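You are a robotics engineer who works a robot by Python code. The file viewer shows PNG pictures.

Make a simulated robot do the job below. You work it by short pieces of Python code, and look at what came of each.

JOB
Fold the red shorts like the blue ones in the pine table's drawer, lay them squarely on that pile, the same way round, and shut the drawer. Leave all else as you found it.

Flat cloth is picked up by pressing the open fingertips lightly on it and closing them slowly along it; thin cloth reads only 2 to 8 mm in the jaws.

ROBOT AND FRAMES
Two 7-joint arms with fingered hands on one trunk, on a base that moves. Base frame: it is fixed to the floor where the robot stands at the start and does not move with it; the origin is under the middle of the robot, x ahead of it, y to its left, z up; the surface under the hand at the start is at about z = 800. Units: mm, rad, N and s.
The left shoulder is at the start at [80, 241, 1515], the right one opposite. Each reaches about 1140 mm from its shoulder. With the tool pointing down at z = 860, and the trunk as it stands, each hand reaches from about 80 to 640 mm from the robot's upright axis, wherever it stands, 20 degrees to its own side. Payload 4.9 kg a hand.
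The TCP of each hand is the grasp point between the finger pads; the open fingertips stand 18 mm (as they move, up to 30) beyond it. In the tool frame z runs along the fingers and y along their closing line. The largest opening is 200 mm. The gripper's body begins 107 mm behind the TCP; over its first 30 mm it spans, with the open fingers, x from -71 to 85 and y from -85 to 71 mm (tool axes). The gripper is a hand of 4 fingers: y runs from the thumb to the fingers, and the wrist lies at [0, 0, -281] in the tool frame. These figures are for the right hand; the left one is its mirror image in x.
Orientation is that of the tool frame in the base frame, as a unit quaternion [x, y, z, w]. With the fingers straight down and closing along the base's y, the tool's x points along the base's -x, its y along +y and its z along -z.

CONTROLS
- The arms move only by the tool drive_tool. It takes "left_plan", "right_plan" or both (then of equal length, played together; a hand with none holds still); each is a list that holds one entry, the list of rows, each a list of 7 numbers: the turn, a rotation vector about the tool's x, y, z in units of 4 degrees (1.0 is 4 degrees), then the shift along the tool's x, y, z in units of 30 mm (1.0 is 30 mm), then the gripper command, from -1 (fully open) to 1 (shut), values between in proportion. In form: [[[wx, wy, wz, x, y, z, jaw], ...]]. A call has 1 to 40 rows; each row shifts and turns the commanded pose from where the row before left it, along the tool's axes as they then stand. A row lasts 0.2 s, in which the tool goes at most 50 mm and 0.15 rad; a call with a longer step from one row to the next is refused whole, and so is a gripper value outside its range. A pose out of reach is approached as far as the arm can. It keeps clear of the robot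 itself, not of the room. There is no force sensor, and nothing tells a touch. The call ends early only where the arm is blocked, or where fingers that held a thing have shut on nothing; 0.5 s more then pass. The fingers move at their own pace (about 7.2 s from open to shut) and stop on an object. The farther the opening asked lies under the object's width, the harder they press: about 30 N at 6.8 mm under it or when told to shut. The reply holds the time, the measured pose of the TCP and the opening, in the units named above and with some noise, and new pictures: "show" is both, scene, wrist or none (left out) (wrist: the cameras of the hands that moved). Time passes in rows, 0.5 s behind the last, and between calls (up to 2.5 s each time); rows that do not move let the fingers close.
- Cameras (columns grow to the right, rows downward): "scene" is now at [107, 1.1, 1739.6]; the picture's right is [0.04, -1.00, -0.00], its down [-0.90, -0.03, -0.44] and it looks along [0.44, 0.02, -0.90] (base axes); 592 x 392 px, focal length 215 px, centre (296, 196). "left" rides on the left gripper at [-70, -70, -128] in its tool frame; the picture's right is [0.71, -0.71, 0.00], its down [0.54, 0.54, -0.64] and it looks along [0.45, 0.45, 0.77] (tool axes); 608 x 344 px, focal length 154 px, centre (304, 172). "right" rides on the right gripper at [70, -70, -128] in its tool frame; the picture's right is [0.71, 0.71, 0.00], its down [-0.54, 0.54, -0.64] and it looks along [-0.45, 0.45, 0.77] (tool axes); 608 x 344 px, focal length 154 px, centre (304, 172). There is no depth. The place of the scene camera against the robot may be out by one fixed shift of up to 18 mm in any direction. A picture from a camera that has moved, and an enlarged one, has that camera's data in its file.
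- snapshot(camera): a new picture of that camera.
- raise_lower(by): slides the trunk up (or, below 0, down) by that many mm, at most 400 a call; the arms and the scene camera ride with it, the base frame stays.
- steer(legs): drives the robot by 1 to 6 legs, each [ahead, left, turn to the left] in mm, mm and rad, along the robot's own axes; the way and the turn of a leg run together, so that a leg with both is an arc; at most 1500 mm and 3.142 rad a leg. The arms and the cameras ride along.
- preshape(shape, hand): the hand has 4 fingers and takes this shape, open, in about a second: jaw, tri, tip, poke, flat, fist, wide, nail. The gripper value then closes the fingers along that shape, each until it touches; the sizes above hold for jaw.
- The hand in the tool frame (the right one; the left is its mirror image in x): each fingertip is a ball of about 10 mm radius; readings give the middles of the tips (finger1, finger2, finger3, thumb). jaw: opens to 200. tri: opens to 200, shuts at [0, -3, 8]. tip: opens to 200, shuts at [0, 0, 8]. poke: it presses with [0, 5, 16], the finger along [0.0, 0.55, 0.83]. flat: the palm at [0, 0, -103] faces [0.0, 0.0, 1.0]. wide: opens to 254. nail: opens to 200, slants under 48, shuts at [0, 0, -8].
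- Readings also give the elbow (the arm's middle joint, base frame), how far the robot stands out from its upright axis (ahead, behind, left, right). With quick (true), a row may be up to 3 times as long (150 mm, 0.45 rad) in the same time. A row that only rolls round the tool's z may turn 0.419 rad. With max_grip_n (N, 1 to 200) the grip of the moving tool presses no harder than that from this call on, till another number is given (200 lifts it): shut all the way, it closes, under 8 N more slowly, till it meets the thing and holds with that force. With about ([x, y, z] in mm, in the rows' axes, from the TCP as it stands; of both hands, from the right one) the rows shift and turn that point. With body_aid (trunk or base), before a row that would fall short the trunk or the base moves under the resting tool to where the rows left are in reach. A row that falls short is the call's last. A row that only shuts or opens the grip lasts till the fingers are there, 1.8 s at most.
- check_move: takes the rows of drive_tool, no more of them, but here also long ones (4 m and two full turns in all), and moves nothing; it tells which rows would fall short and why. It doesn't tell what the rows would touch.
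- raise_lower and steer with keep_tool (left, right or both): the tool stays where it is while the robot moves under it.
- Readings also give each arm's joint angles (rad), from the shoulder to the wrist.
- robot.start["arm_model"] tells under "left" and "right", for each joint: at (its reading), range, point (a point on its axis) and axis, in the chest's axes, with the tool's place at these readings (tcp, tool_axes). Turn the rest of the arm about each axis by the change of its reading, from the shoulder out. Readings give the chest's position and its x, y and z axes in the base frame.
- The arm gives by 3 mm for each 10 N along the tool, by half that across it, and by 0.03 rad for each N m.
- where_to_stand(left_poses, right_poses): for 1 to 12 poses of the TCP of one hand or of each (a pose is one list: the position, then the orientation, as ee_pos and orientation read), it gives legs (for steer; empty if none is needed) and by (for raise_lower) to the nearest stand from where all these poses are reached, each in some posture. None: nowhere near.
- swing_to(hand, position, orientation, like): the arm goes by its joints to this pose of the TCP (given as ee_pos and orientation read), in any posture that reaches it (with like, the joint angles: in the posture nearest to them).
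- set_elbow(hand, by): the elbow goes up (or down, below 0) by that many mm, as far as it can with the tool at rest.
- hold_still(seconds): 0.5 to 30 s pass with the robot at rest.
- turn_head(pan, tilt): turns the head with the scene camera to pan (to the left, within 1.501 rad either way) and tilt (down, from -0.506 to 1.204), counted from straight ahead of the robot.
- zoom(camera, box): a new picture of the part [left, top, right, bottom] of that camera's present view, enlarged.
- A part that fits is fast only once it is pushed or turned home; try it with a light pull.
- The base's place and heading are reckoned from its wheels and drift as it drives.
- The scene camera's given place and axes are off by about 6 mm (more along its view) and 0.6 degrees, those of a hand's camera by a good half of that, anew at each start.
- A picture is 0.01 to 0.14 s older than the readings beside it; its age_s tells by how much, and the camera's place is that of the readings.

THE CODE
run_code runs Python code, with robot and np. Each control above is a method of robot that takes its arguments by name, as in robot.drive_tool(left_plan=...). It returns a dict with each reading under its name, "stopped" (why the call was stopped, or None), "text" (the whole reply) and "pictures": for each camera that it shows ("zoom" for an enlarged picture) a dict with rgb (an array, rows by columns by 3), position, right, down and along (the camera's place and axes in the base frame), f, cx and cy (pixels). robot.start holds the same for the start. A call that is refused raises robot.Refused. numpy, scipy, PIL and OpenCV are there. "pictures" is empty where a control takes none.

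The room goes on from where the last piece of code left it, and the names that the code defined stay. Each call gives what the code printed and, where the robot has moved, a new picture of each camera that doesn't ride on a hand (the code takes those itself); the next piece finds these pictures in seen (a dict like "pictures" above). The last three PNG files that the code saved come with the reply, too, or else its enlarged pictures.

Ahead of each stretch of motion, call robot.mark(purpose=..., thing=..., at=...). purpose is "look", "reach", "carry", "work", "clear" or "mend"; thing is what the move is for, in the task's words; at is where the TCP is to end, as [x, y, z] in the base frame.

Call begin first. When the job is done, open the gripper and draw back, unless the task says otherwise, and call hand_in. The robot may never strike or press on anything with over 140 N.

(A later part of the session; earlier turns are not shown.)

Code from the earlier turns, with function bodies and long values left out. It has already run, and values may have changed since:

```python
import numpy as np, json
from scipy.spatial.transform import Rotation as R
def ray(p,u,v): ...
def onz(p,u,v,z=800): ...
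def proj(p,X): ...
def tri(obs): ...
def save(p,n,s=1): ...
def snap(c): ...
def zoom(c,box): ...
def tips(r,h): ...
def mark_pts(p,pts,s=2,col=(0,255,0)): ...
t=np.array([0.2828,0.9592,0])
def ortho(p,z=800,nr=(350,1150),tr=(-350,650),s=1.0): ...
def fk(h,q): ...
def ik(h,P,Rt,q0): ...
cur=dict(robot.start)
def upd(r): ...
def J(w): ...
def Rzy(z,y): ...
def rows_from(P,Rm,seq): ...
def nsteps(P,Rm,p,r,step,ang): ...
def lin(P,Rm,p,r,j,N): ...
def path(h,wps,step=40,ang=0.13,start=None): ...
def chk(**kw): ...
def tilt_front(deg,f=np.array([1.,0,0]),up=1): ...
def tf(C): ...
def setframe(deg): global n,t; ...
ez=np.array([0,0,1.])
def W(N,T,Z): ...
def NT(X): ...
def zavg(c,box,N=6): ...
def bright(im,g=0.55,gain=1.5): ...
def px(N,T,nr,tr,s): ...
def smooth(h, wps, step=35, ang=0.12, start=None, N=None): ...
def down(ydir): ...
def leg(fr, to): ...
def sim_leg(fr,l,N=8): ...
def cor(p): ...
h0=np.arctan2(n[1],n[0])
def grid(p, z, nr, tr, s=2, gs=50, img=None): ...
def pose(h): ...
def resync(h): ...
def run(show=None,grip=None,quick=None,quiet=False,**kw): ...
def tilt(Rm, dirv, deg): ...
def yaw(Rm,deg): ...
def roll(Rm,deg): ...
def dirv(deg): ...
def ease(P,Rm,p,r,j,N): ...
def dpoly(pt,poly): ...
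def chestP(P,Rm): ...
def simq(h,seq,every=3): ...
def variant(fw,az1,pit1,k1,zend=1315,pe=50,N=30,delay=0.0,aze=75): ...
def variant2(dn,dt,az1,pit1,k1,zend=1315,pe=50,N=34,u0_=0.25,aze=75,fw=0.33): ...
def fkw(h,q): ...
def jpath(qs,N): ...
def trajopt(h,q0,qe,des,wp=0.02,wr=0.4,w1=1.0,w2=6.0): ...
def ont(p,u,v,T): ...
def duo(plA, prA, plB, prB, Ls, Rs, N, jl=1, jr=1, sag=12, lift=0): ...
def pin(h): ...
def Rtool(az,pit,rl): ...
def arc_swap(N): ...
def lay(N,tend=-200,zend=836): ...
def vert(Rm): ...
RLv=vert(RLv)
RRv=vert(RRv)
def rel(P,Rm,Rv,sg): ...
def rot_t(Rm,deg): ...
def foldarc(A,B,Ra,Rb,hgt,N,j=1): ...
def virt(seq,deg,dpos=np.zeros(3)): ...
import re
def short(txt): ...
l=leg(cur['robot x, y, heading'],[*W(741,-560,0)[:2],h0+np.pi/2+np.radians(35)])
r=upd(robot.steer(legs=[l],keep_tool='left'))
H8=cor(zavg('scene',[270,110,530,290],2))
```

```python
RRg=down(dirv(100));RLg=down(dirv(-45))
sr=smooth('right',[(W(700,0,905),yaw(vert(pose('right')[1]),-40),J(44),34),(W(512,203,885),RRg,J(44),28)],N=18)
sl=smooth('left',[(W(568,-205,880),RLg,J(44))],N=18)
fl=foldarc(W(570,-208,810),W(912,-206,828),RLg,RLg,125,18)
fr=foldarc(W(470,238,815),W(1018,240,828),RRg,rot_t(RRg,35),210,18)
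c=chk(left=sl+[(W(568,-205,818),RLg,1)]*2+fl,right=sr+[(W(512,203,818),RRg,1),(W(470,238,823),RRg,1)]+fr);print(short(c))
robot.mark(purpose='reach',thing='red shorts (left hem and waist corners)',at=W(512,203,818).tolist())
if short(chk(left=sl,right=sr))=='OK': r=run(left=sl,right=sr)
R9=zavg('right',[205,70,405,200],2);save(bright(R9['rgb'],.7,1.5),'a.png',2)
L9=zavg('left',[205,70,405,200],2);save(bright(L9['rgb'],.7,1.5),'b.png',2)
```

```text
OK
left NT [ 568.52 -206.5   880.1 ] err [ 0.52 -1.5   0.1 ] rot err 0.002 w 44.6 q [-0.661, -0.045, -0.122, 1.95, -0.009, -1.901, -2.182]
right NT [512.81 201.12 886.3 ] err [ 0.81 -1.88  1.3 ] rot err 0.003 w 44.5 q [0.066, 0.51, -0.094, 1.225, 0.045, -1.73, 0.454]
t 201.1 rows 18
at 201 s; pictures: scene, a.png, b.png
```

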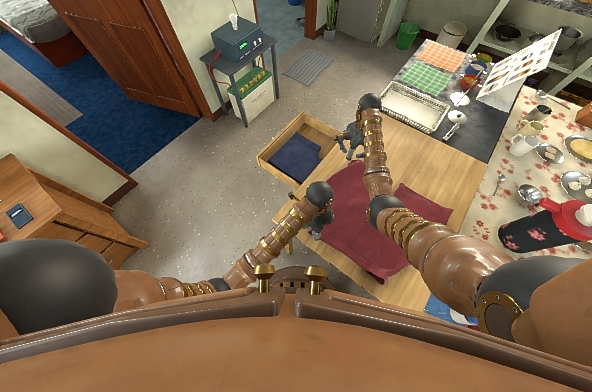

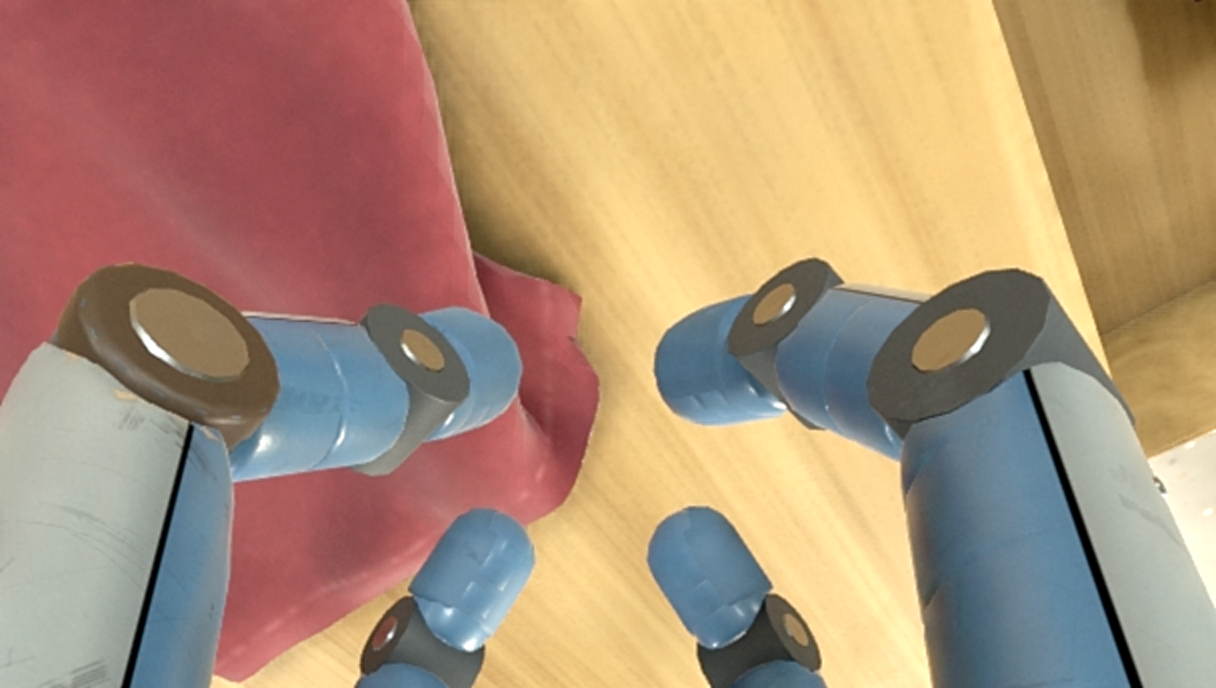

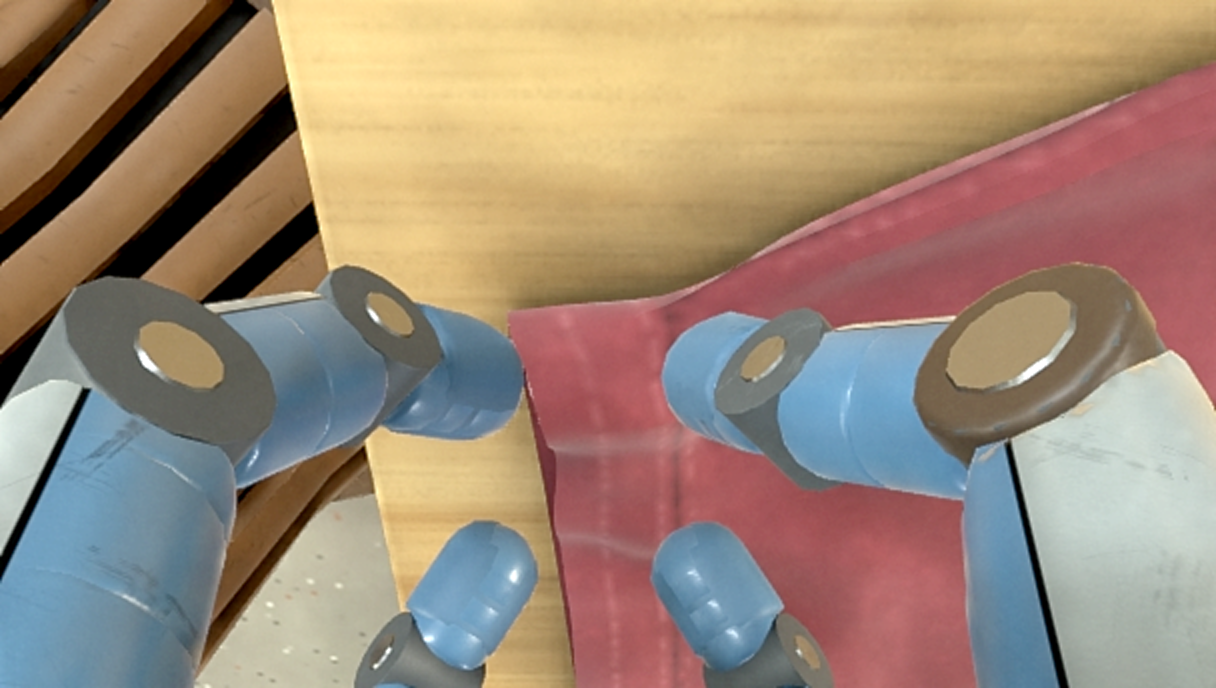

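```python
Hh=cor(zavg('scene',[325,140,385,180],2));save(bright(Hh['rgb'],.7,1.5),'a.png',2)
for uv in [(582,298),(572,338),(600,385),(560,510),(475,255),(520,390)]: print(uv,[NT(onz(R9,uv[0]/2,uv[1]/2,z)).round()[:2] for z in (803,812,822)])
for uv in [(510,313),(665,300),(555,450)]: print('L',uv,[NT(onz(L9,uv[0]/2,uv[1]/2,z)).round()[:2] for z in (803,812,822)])
save(np.hstack([grid(R9,808,(450,600),(140,290),4,25),grid(L9,812,(500,650),(-280,-130),4,25)]),'b.png')
```

```text
(582, 298) [array([513., 192.]), array([510., 189.]), array([508., 186.])]
(572, 338) [array([522., 200.]), array([519., 197.]), array([516., 193.])]
(600, 385) [array([524., 217.]), array([521., 213.]), array([518., 208.])]
(560, 510) [array([562., 247.]), array([557., 242.]), array([552., 236.])]
(475, 255) [array([529., 167.]), array([526., 165.]), array([522., 162.])]
(520, 390) [array([544., 205.]), array([541., 201.]), array([536., 197.])]
L (510, 313) [array([ 564., -231.]), array([ 560., -230.]), array([ 555., -229.])]
L (665, 300) [array([ 560., -190.]), array([ 556., -191.]), array([ 552., -192.])]
L (555, 450) [array([ 607., -221.]), array([ 601., -220.]), array([ 595., -220.])]
at 201 s; pictures: a.png, b.png
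```

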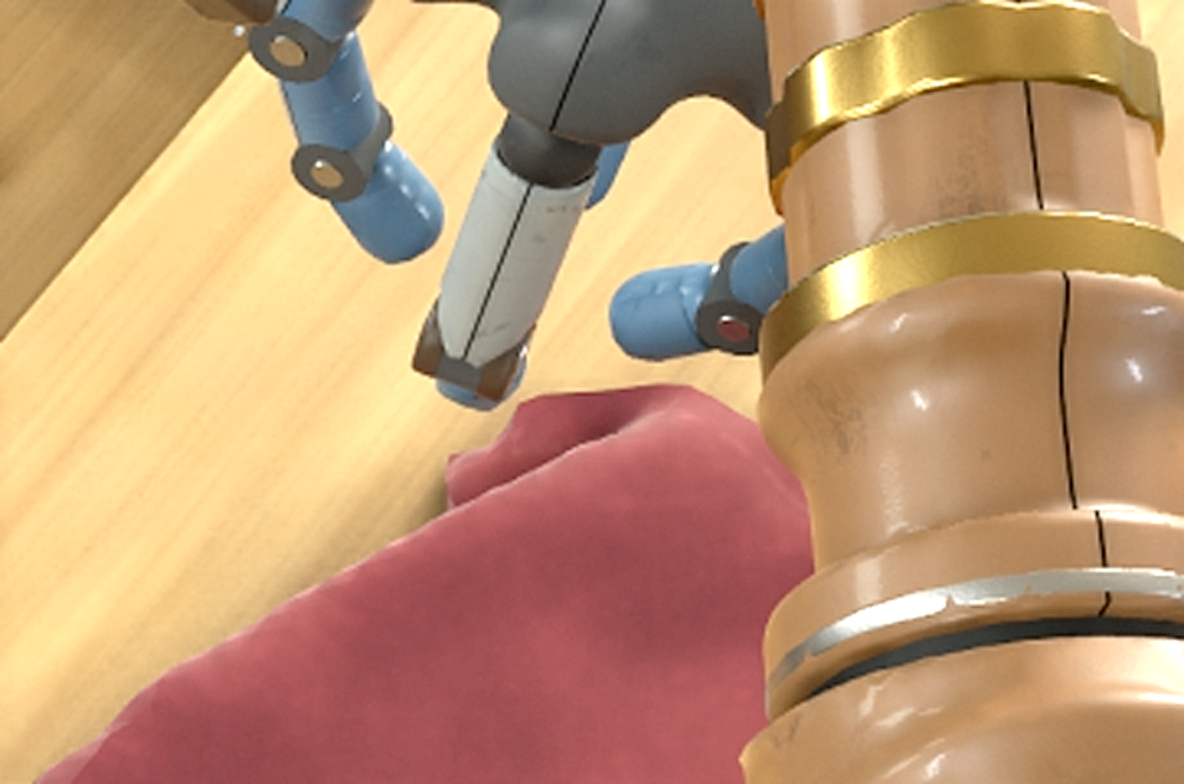

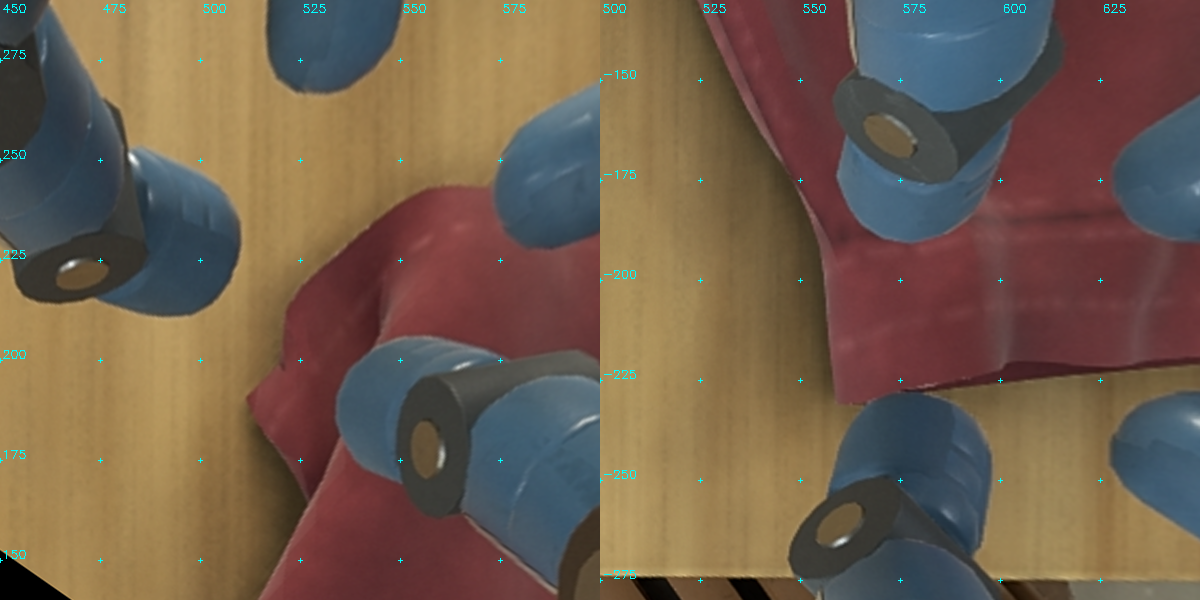

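```python
gR=W(512,196,817.5);gL=W(571,-213,817.5)
sr=smooth('right',[(W(501,198,845),RRg,J(28),12),(W(506,197,826),RRg,J(28),8),(gR,RRg,J(28),5)],N=9)
sl=smooth('left',[(W(571,-213,840),RLg,J(44),12),(gL,RLg,J(44),6)],N=9)
r=run(left=sl,right=sr);print(r['right_fingertips'],r['left_fingertips'])
R9=zavg('right',[205,90,405,220],2);save(bright(R9['rgb'],.7,1.5),'a.png',2)
L9=zavg('left',[205,90,405,220],2);save(bright(L9['rgb'],.7,1.5),'b.png',2)
```

```text
left NT [ 571.87 -214.05  819.9 ] err [ 0.87 -1.05  2.4 ] rot err 0.008 w 45.0 q [-0.658, -0.086, -0.127, 1.841, -0.012, -1.747, -2.178]
right NT [512.32 194.17 819.7 ] err [ 0.32 -1.83  2.2 ] rot err 0.003 w 27.5 q [0.056, 0.499, -0.094, 1.079, 0.044, -1.574, 0.457]
t 203.4 rows 9
[[23.5, -0.1, 8.1], [0.4, 23.7, 8.3], [-22.1, -0.1, 7.6], [-0.7, -23.0, 7.7]] [[-31.8, -0.1, 7.5], [-0.3, 32.2, 8.0], [29.5, 0.0, 7.6], [0.9, -31.7, 7.9]]
at 203 s; pictures: scene, a.png, b.png
```

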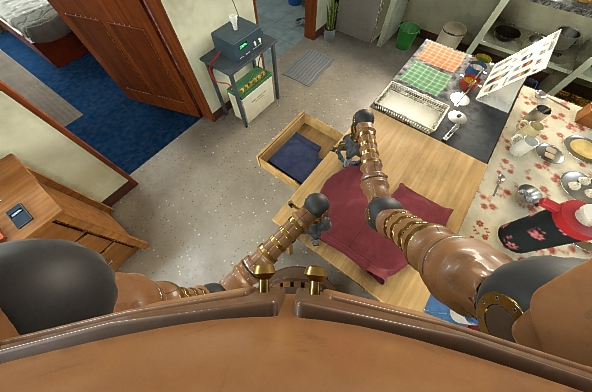

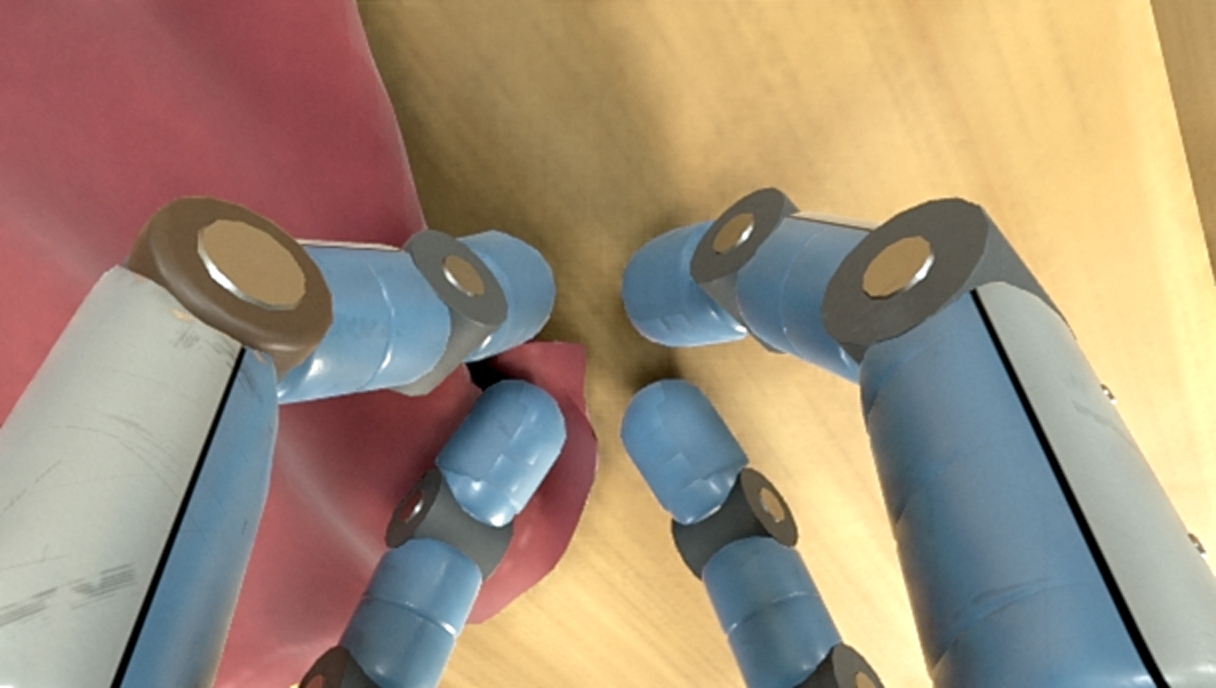

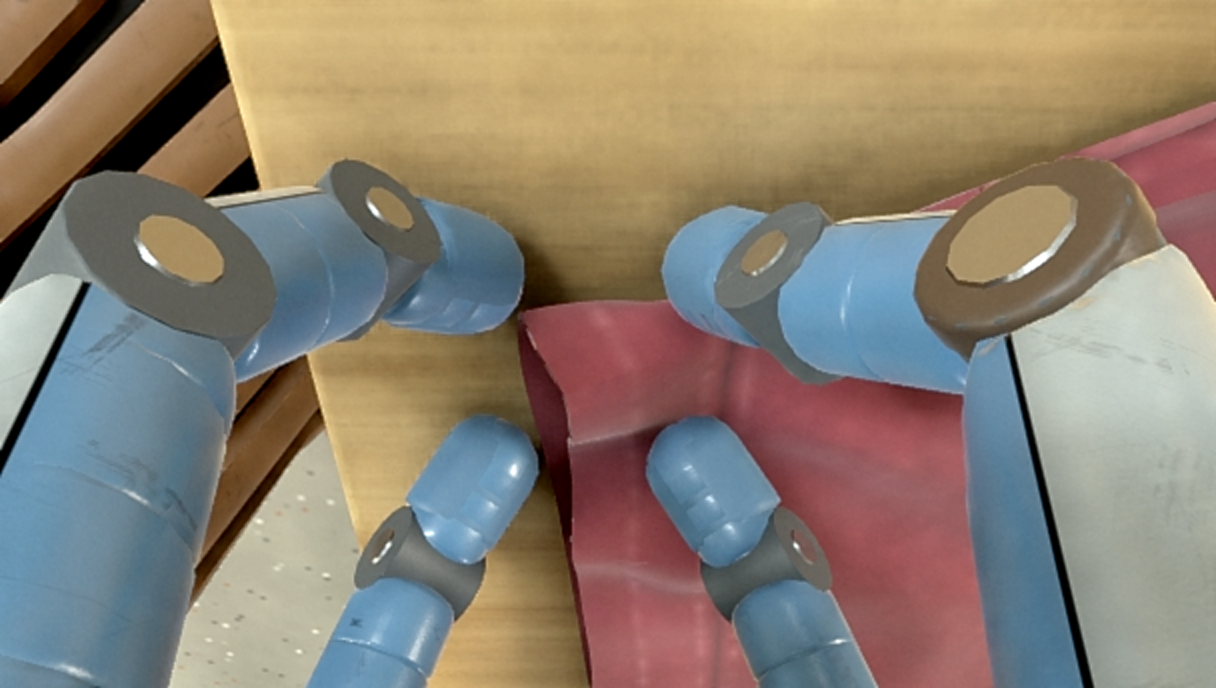

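```python
r=run(left=[(gL,RLg,J(30)),(gL,RLg,J(14)),(gL,RLg,1.0),(gL,RLg,1.0)],right=[(gR,RRg,J(22)),(gR,RRg,J(12)),(gR,RRg,1.0),(gR,RRg,1.0)],grip=20);print(r['right_fingertips'],r['left_fingertips'])
robot.mark(purpose='work',thing='red shorts (fold lengthwise)',at=W(490,215,845).tolist())
r=run(left=lin(gL,RLg,gL+W(2,0,20),RLg,1,4),right=lin(gR,RRg,gR+W(-15,12,22),RRg,1,4));print(r['right_fingertips'],r['left_fingertips'])
R9=zavg('right',[205,90,405,220],2);save(bright(R9['rgb'],.7,1.5),'a.png',2)
L9=zavg('left',[205,90,405,220],2);save(bright(L9['rgb'],.7,1.5),'b.png',2)
Hh=cor(zavg('scene',[300,130,390,250],2));save(bright(Hh['rgb'],.7,1.5),'c.png',2)
```

```text
left NT [ 571.34 -215.05  817.9 ] err [ 0.34 -2.05  0.4 ] rot err 0.002 w 25.2 q [-0.66, -0.084, -0.127, 1.836, -0.014, -1.749, -2.178]
right NT [512.28 193.95 819.1 ] err [ 0.28 -2.05  1.6 ] rot err 0.002 w 20.2 q [0.056, 0.497, -0.094, 1.08, 0.044, -1.574, 0.457]
t 205.4 rows 4
[[9.1, -2.2, 2.0], [0.3, 9.7, 2.4], [-11.3, 1.2, 3.3], [0.1, -12.9, 4.1]] [[-6.7, -2.3, 0.1], [-0.8, 12.5, 2.6], [13.9, -1.1, 2.6], [1.2, -13.9, 3.9]]
left NT [ 574.12 -215.25  837.8 ] err [ 1.12 -2.25  0.3 ] rot err 0.002 w 24.3 q [-0.661, -0.08, -0.133, 1.88, -0.014, -1.798, -2.169]
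right NT [497.23 205.56 841.1 ] err [ 0.23 -2.44  1.6 ] rot err 0.002 w 20.2 q [0.044, 0.545, -0.093, 1.059, 0.047, -1.599, 0.466]
t 206.7 rows 4
[[9.1, -2.2, 2.0], [0.3, 9.7, 2.4], [-11.3, 1.2, 3.3], [0.1, -12.9, 4.1]] [[-6.7, -2.3, 0.1], [-0.8, 12.5, 2.6], [13.9, -1.1, 2.6], [1.2, -13.9, 3.9]]
at 207 s; pictures: scene, a.png, b.png, c.png
```

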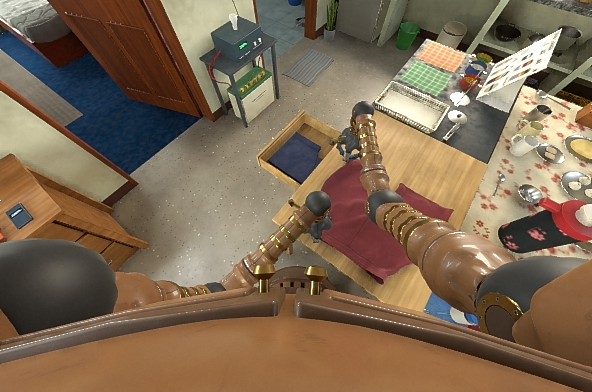

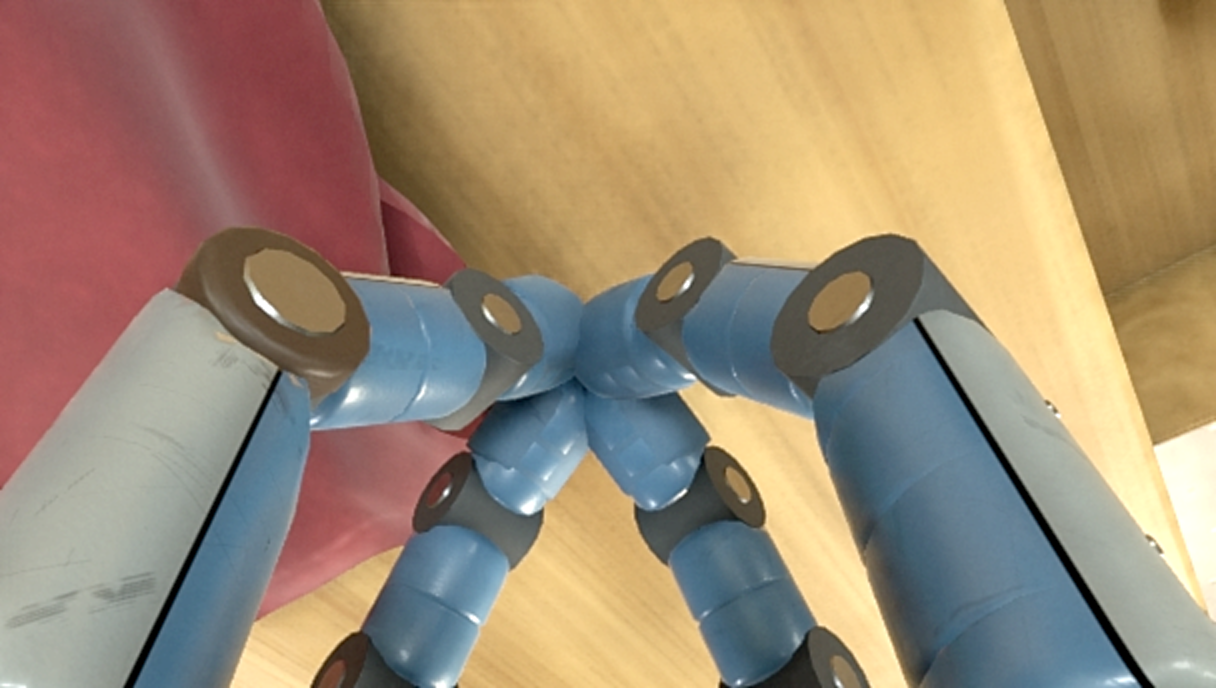

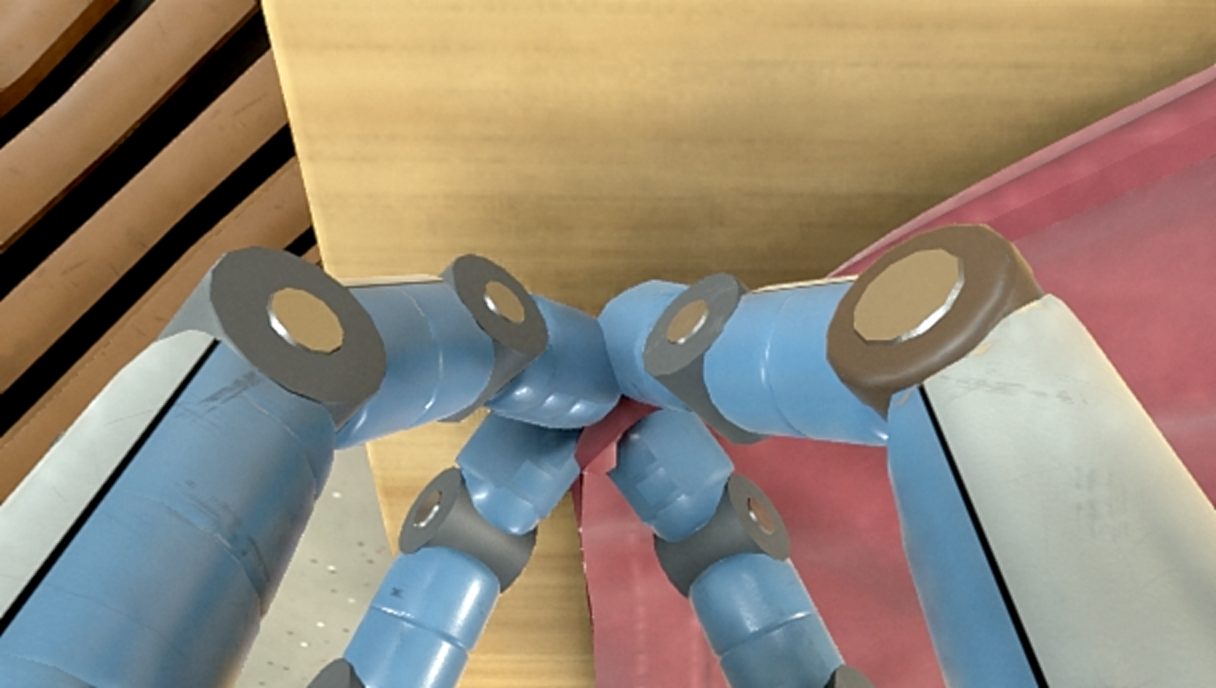

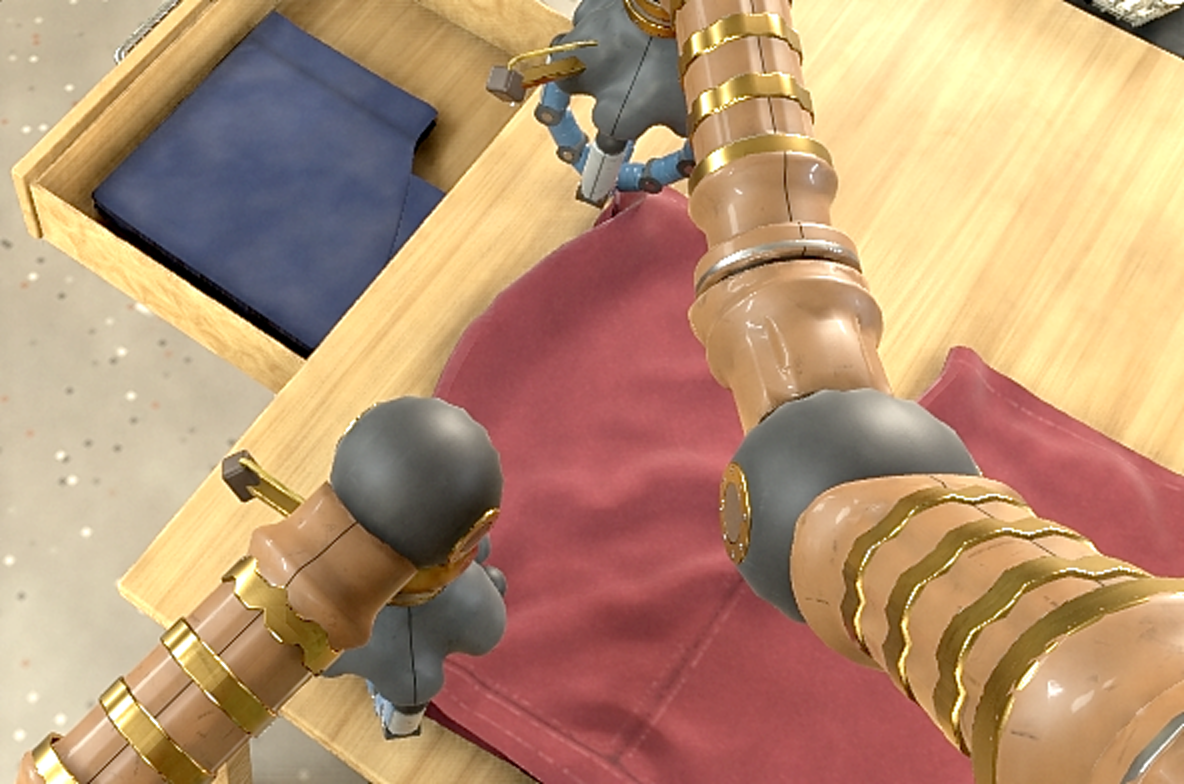

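```python
Hh=cor(zavg('scene',[328,145,373,175],3));save(bright(Hh['rgb'],.7,1.5),'a.png',2)
R9=zavg('right',[255,115,345,185],3);save(bright(R9['rgb'],.6,1.6),'b.png',2)
L9=snap('left');print(proj(L9,pin('right')));save(mark_pts(L9,[pin('right')]),'c.png')
```

```text
[862.09  80.17]
at 207 s; pictures: a.png, b.png, c.png
```

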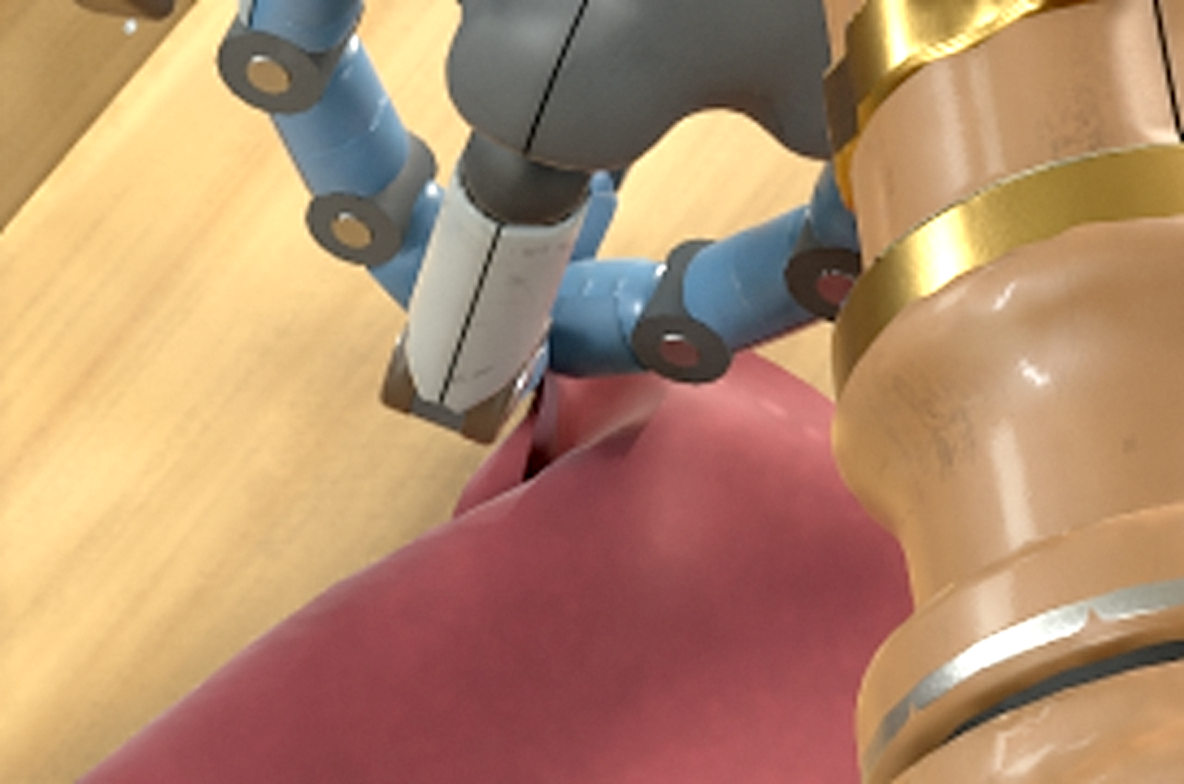

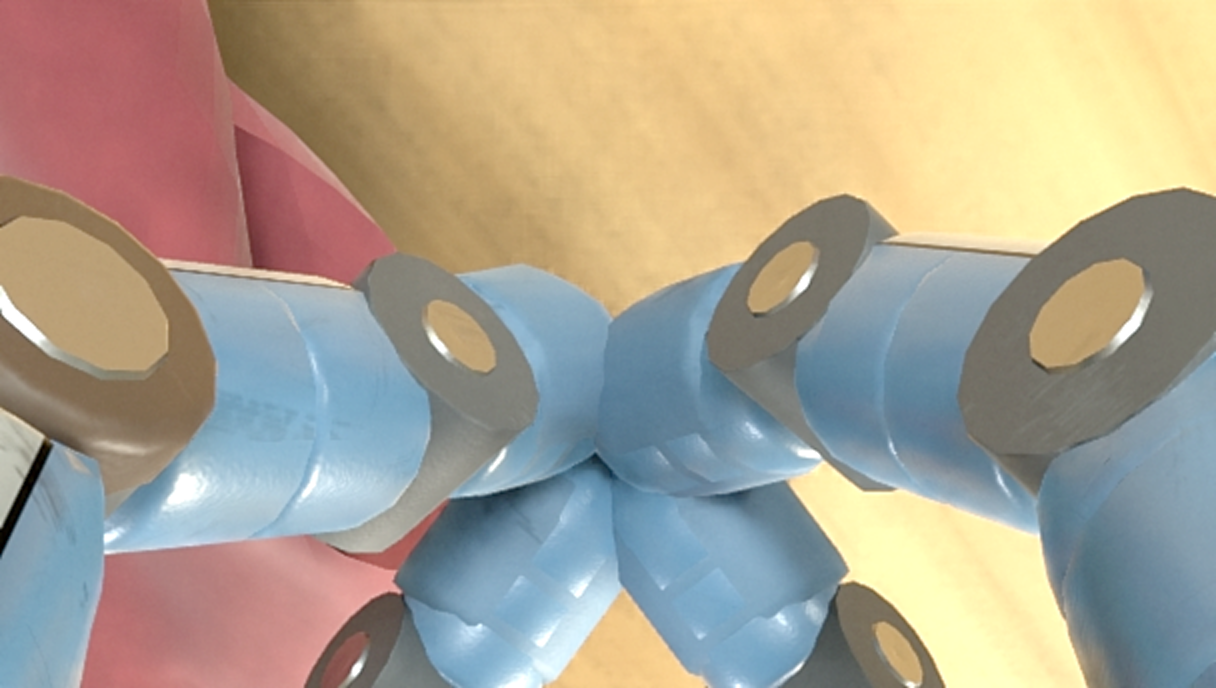

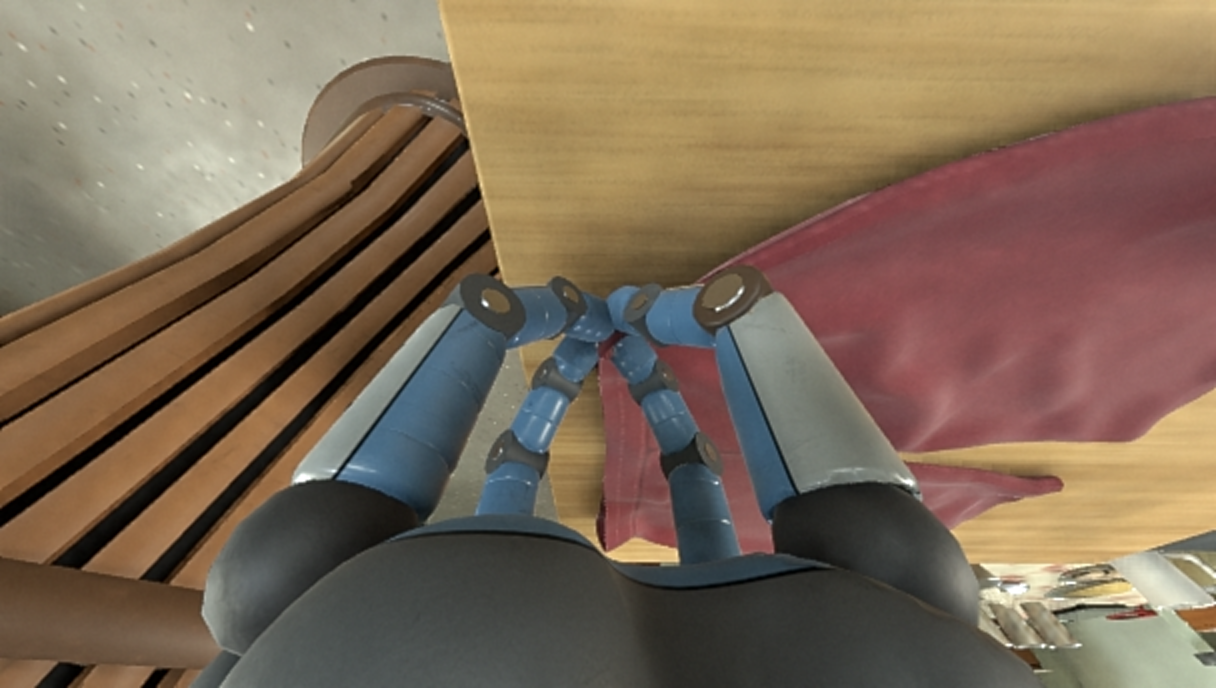

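```python
r=run(right=path('right',[(W(464,244,845),RRg,1,10)]));print(r['right_fingertips'])
Hh=cor(zavg('scene',[310,135,390,195],2));save(bright(Hh['rgb'],.7,1.5),'a.png',2)
R9=snap('right');save(bright(R9['rgb'],.7,1.5),'b.png',2)
```

```text
right NT [464.48 241.87 846.6 ] err [ 0.48 -2.13  1.6 ] rot err 0.000 w 20.2 q [0.023, 0.696, -0.087, 0.812, 0.056, -1.503, 0.471]
t 208.2 rows 5
[[9.1, -2.2, 2.0], [0.3, 9.7, 2.4], [-11.3, 1.2, 3.3], [0.1, -12.9, 4.1]]
at 209 s; pictures: scene, a.png, b.png
```

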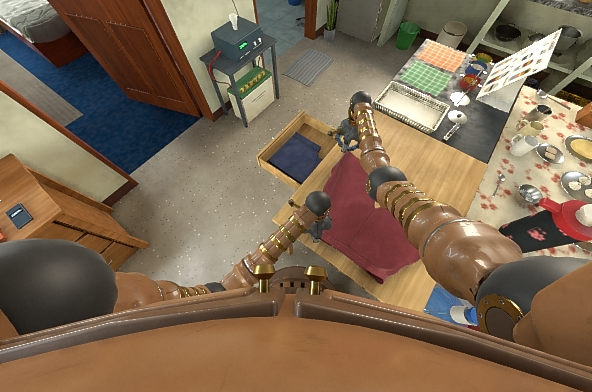

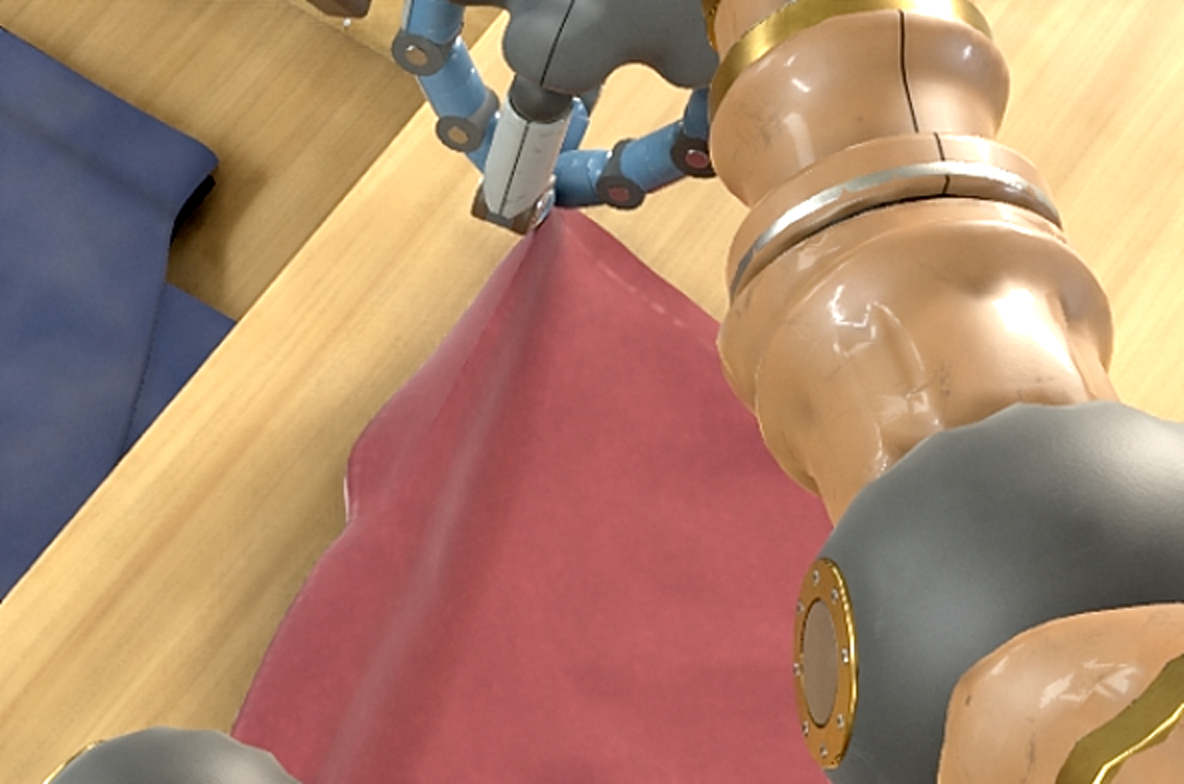

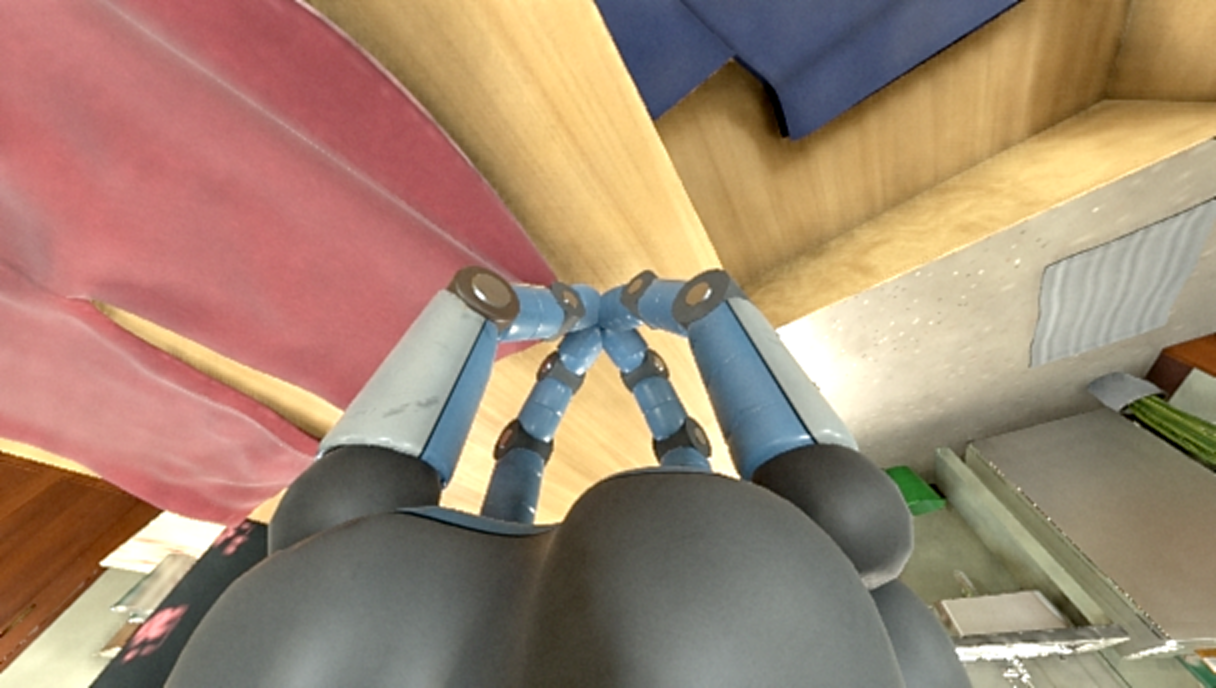

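```python
def foldarc(A,B,Ra,Rb,hgt,N,j=1,skew=0.0):
    out=[];rv=R.from_matrix(Ra.T@Rb).as_rotvec()
    for k in range(1,N+1):
        u=k/N;s=min(1,0.5*u+0.5*u*u*(3-2*u));a=np.pi*s
        w=0.6*(1-np.cos(a))/2+0.4*s
        Rm=Ra@R.from_rotvec(rv*s).as_matrix()
        out.append((A+(B-A)*w+ez*hgt*np.sin(a)*(1-skew*s)+0,Rm,j))
    return out
N=30
RRe=rot_t(RRg,25)
fl=foldarc(pose('left')[0],W(905,-211,842),RLg,RLg,125,N,skew=0.25)
fr=foldarc(pose('right')[0],W(1018,246,845),RRg,RRe,220,N,skew=0.25)
c=short(chk(left=fl,right=fr));print(c,[(NT(a[0]).round()[[0,2]].tolist(),NT(b[0]).round()[[0,2]].tolist()) for a,b in list(zip(fl,fr))[2::4]])
robot.mark(purpose='work',thing='red shorts (fold lengthwise)',at=fr[-1][0].tolist())
if c=='OK': r=run(left=fl,right=fr);print(r['right_fingertips'],r['left_fingertips'])
H8=cor(zavg('scene',[290,130,500,310],2));save(H8,'a.png',2)
save(bright(snap('right')['rgb'],.7,1.5),'b.png',2);save(bright(snap('left')['rgb'],.7,1.5),'c.png',2)
```

```text
OK [([584.0, 862.0], [482.0, 888.0]), ([614.0, 904.0], [533.0, 961.0]), ([668.0, 938.0], [623.0, 1020.0]), ([739.0, 949.0], [741.0, 1038.0]), ([810.0, 931.0], [859.0, 1005.0]), ([864.0, 896.0], [949.0, 941.0]), ([894.0, 861.0], [1000.0, 879.0])]
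left NT [ 905.62 -212.92  842.2 ] err [ 0.62 -1.92  0.2 ] rot err 0.002 w 22.1 q [-0.604, 0.503, -1.176, 1.447, 0.457, -1.644, -1.194]
right NT [1019.54  244.26  845.8 ] err [ 1.54 -1.74  0.8 ] rot err 0.004 w 16.2 q [1.255, 0.468, -0.414, 1.166, 0.607, -1.707, -0.414]
t 218.3 rows 30
[[11.6, -0.9, 4.4], [-0.5, 11.1, 5.1], [-10.4, -1.3, 5.0], [-0.1, -12.4, 5.6]] [[-6.7, -2.3, 0.1], [-1.1, 10.9, 3.9], [14.0, 1.2, 3.6], [1.2, -13.9, 3.9]]
at 219 s; pictures: scene, a.png, b.png, c.png
```

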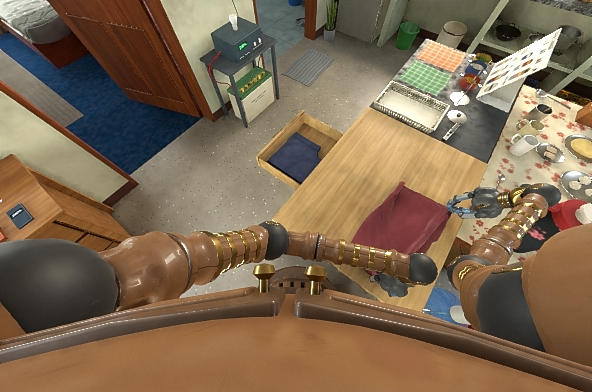

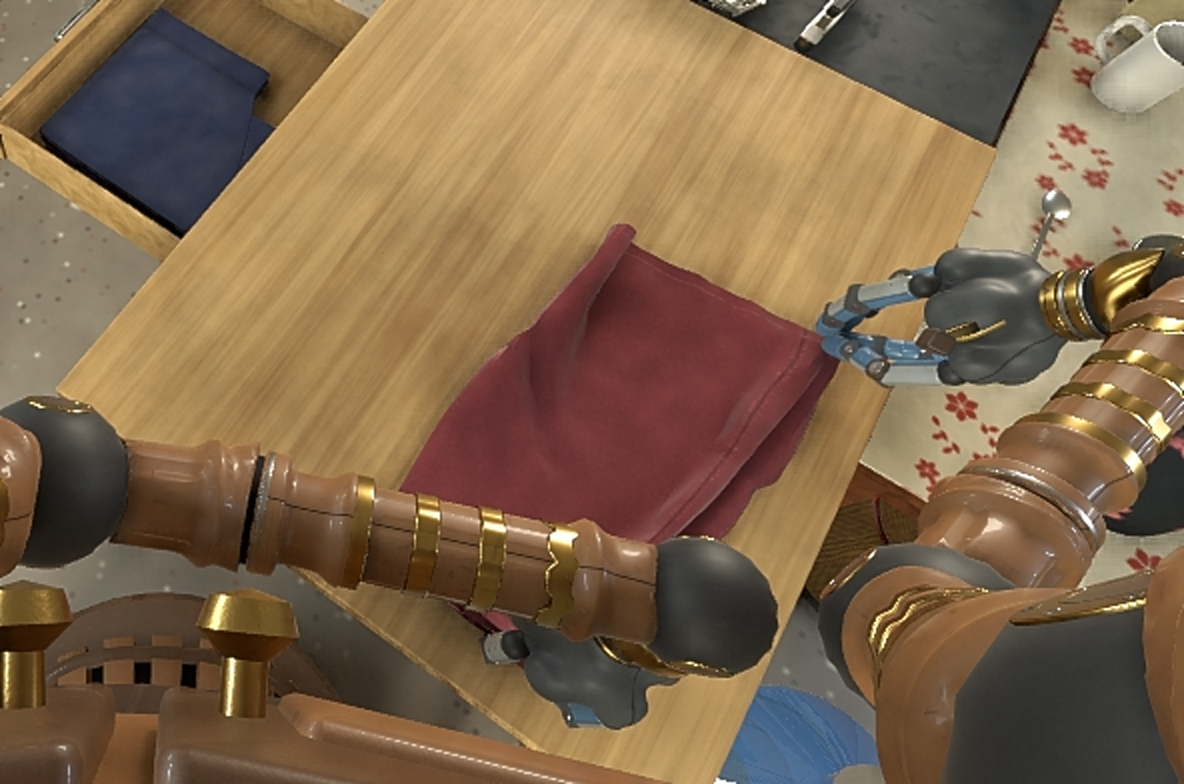

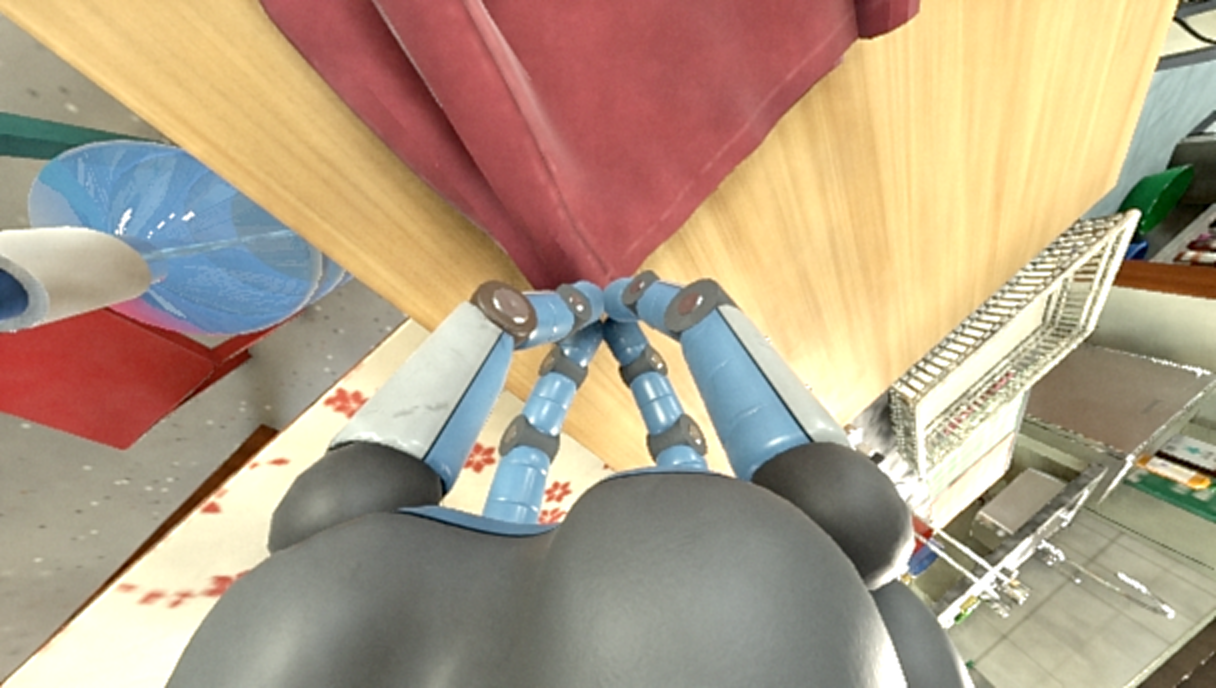

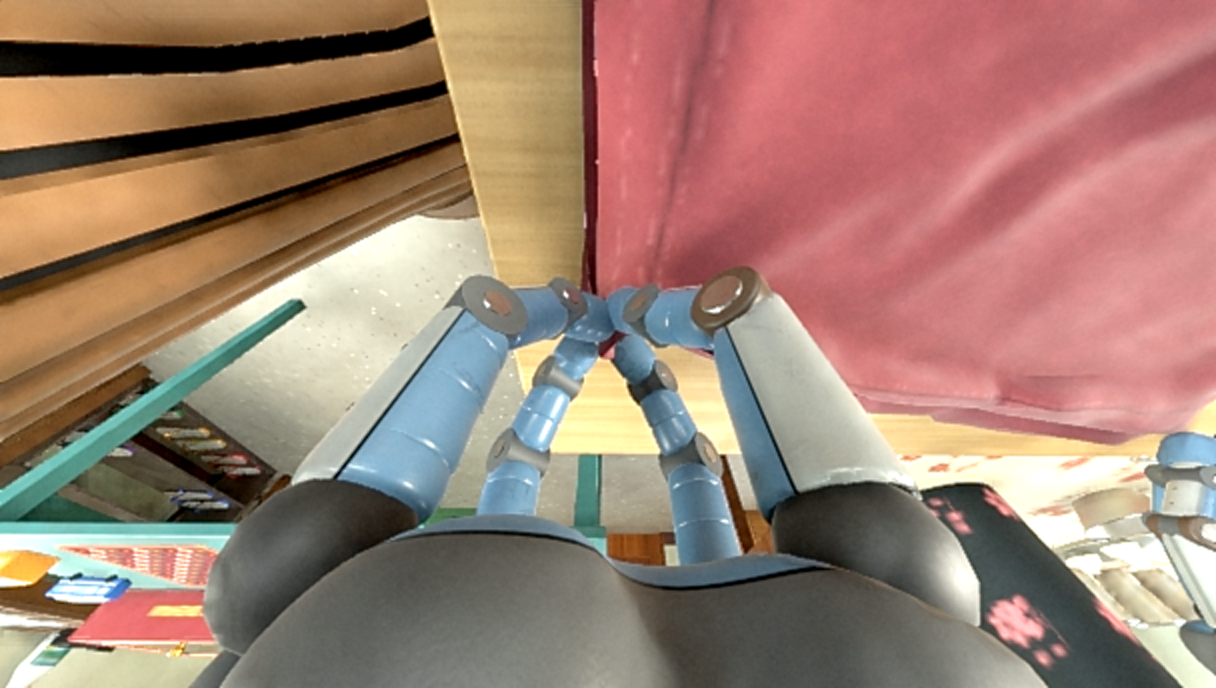

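```python
import inspect
p=snap('scene')
save(p,'s.png',2)
```

```text
at 219 s; pictures: s.png
```

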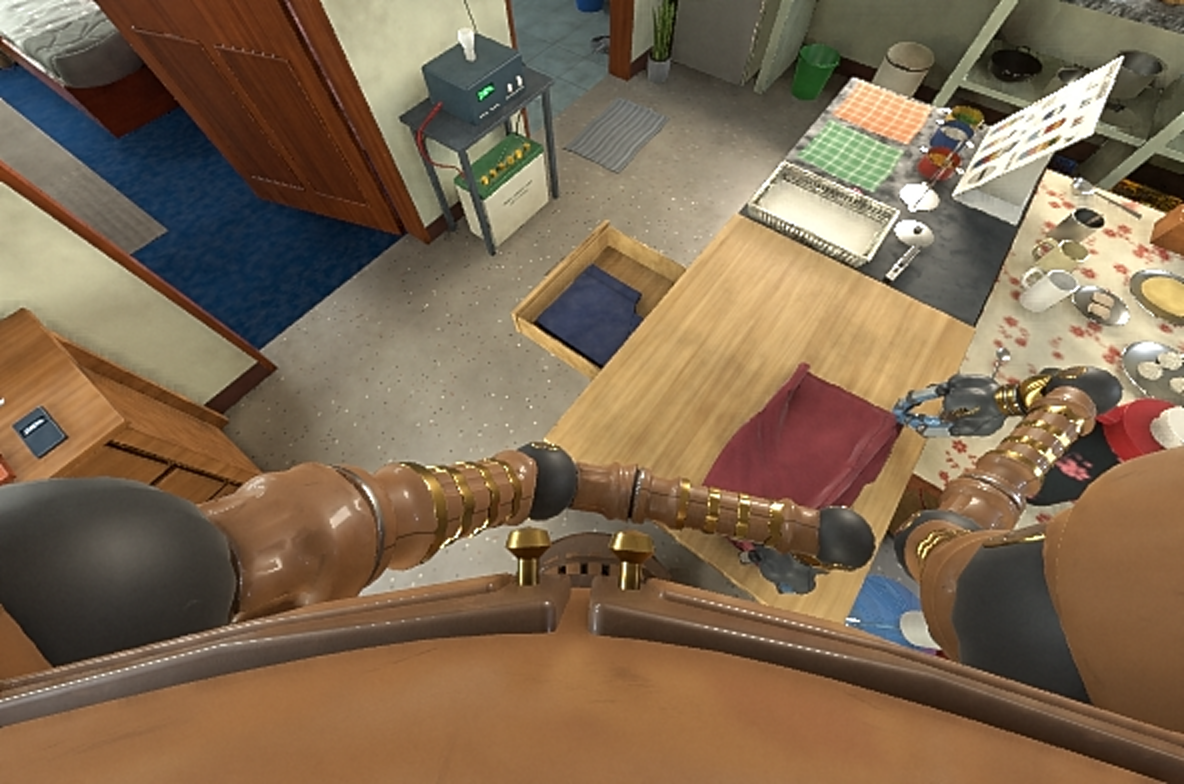

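```python
z=cor(zavg('scene',[335,165,475,305],6))
save(grid(z,803,(650,1120),(-300,330),s=1.8,img=bright(z['rgb'],0.75,1.0)),'g.png')
l=snap('left');r_=snap('right')
save(l,'l.png',2);save(r_,'r.png',2)
```

```text
at 219 s; pictures: g.png, l.png, r.png
```

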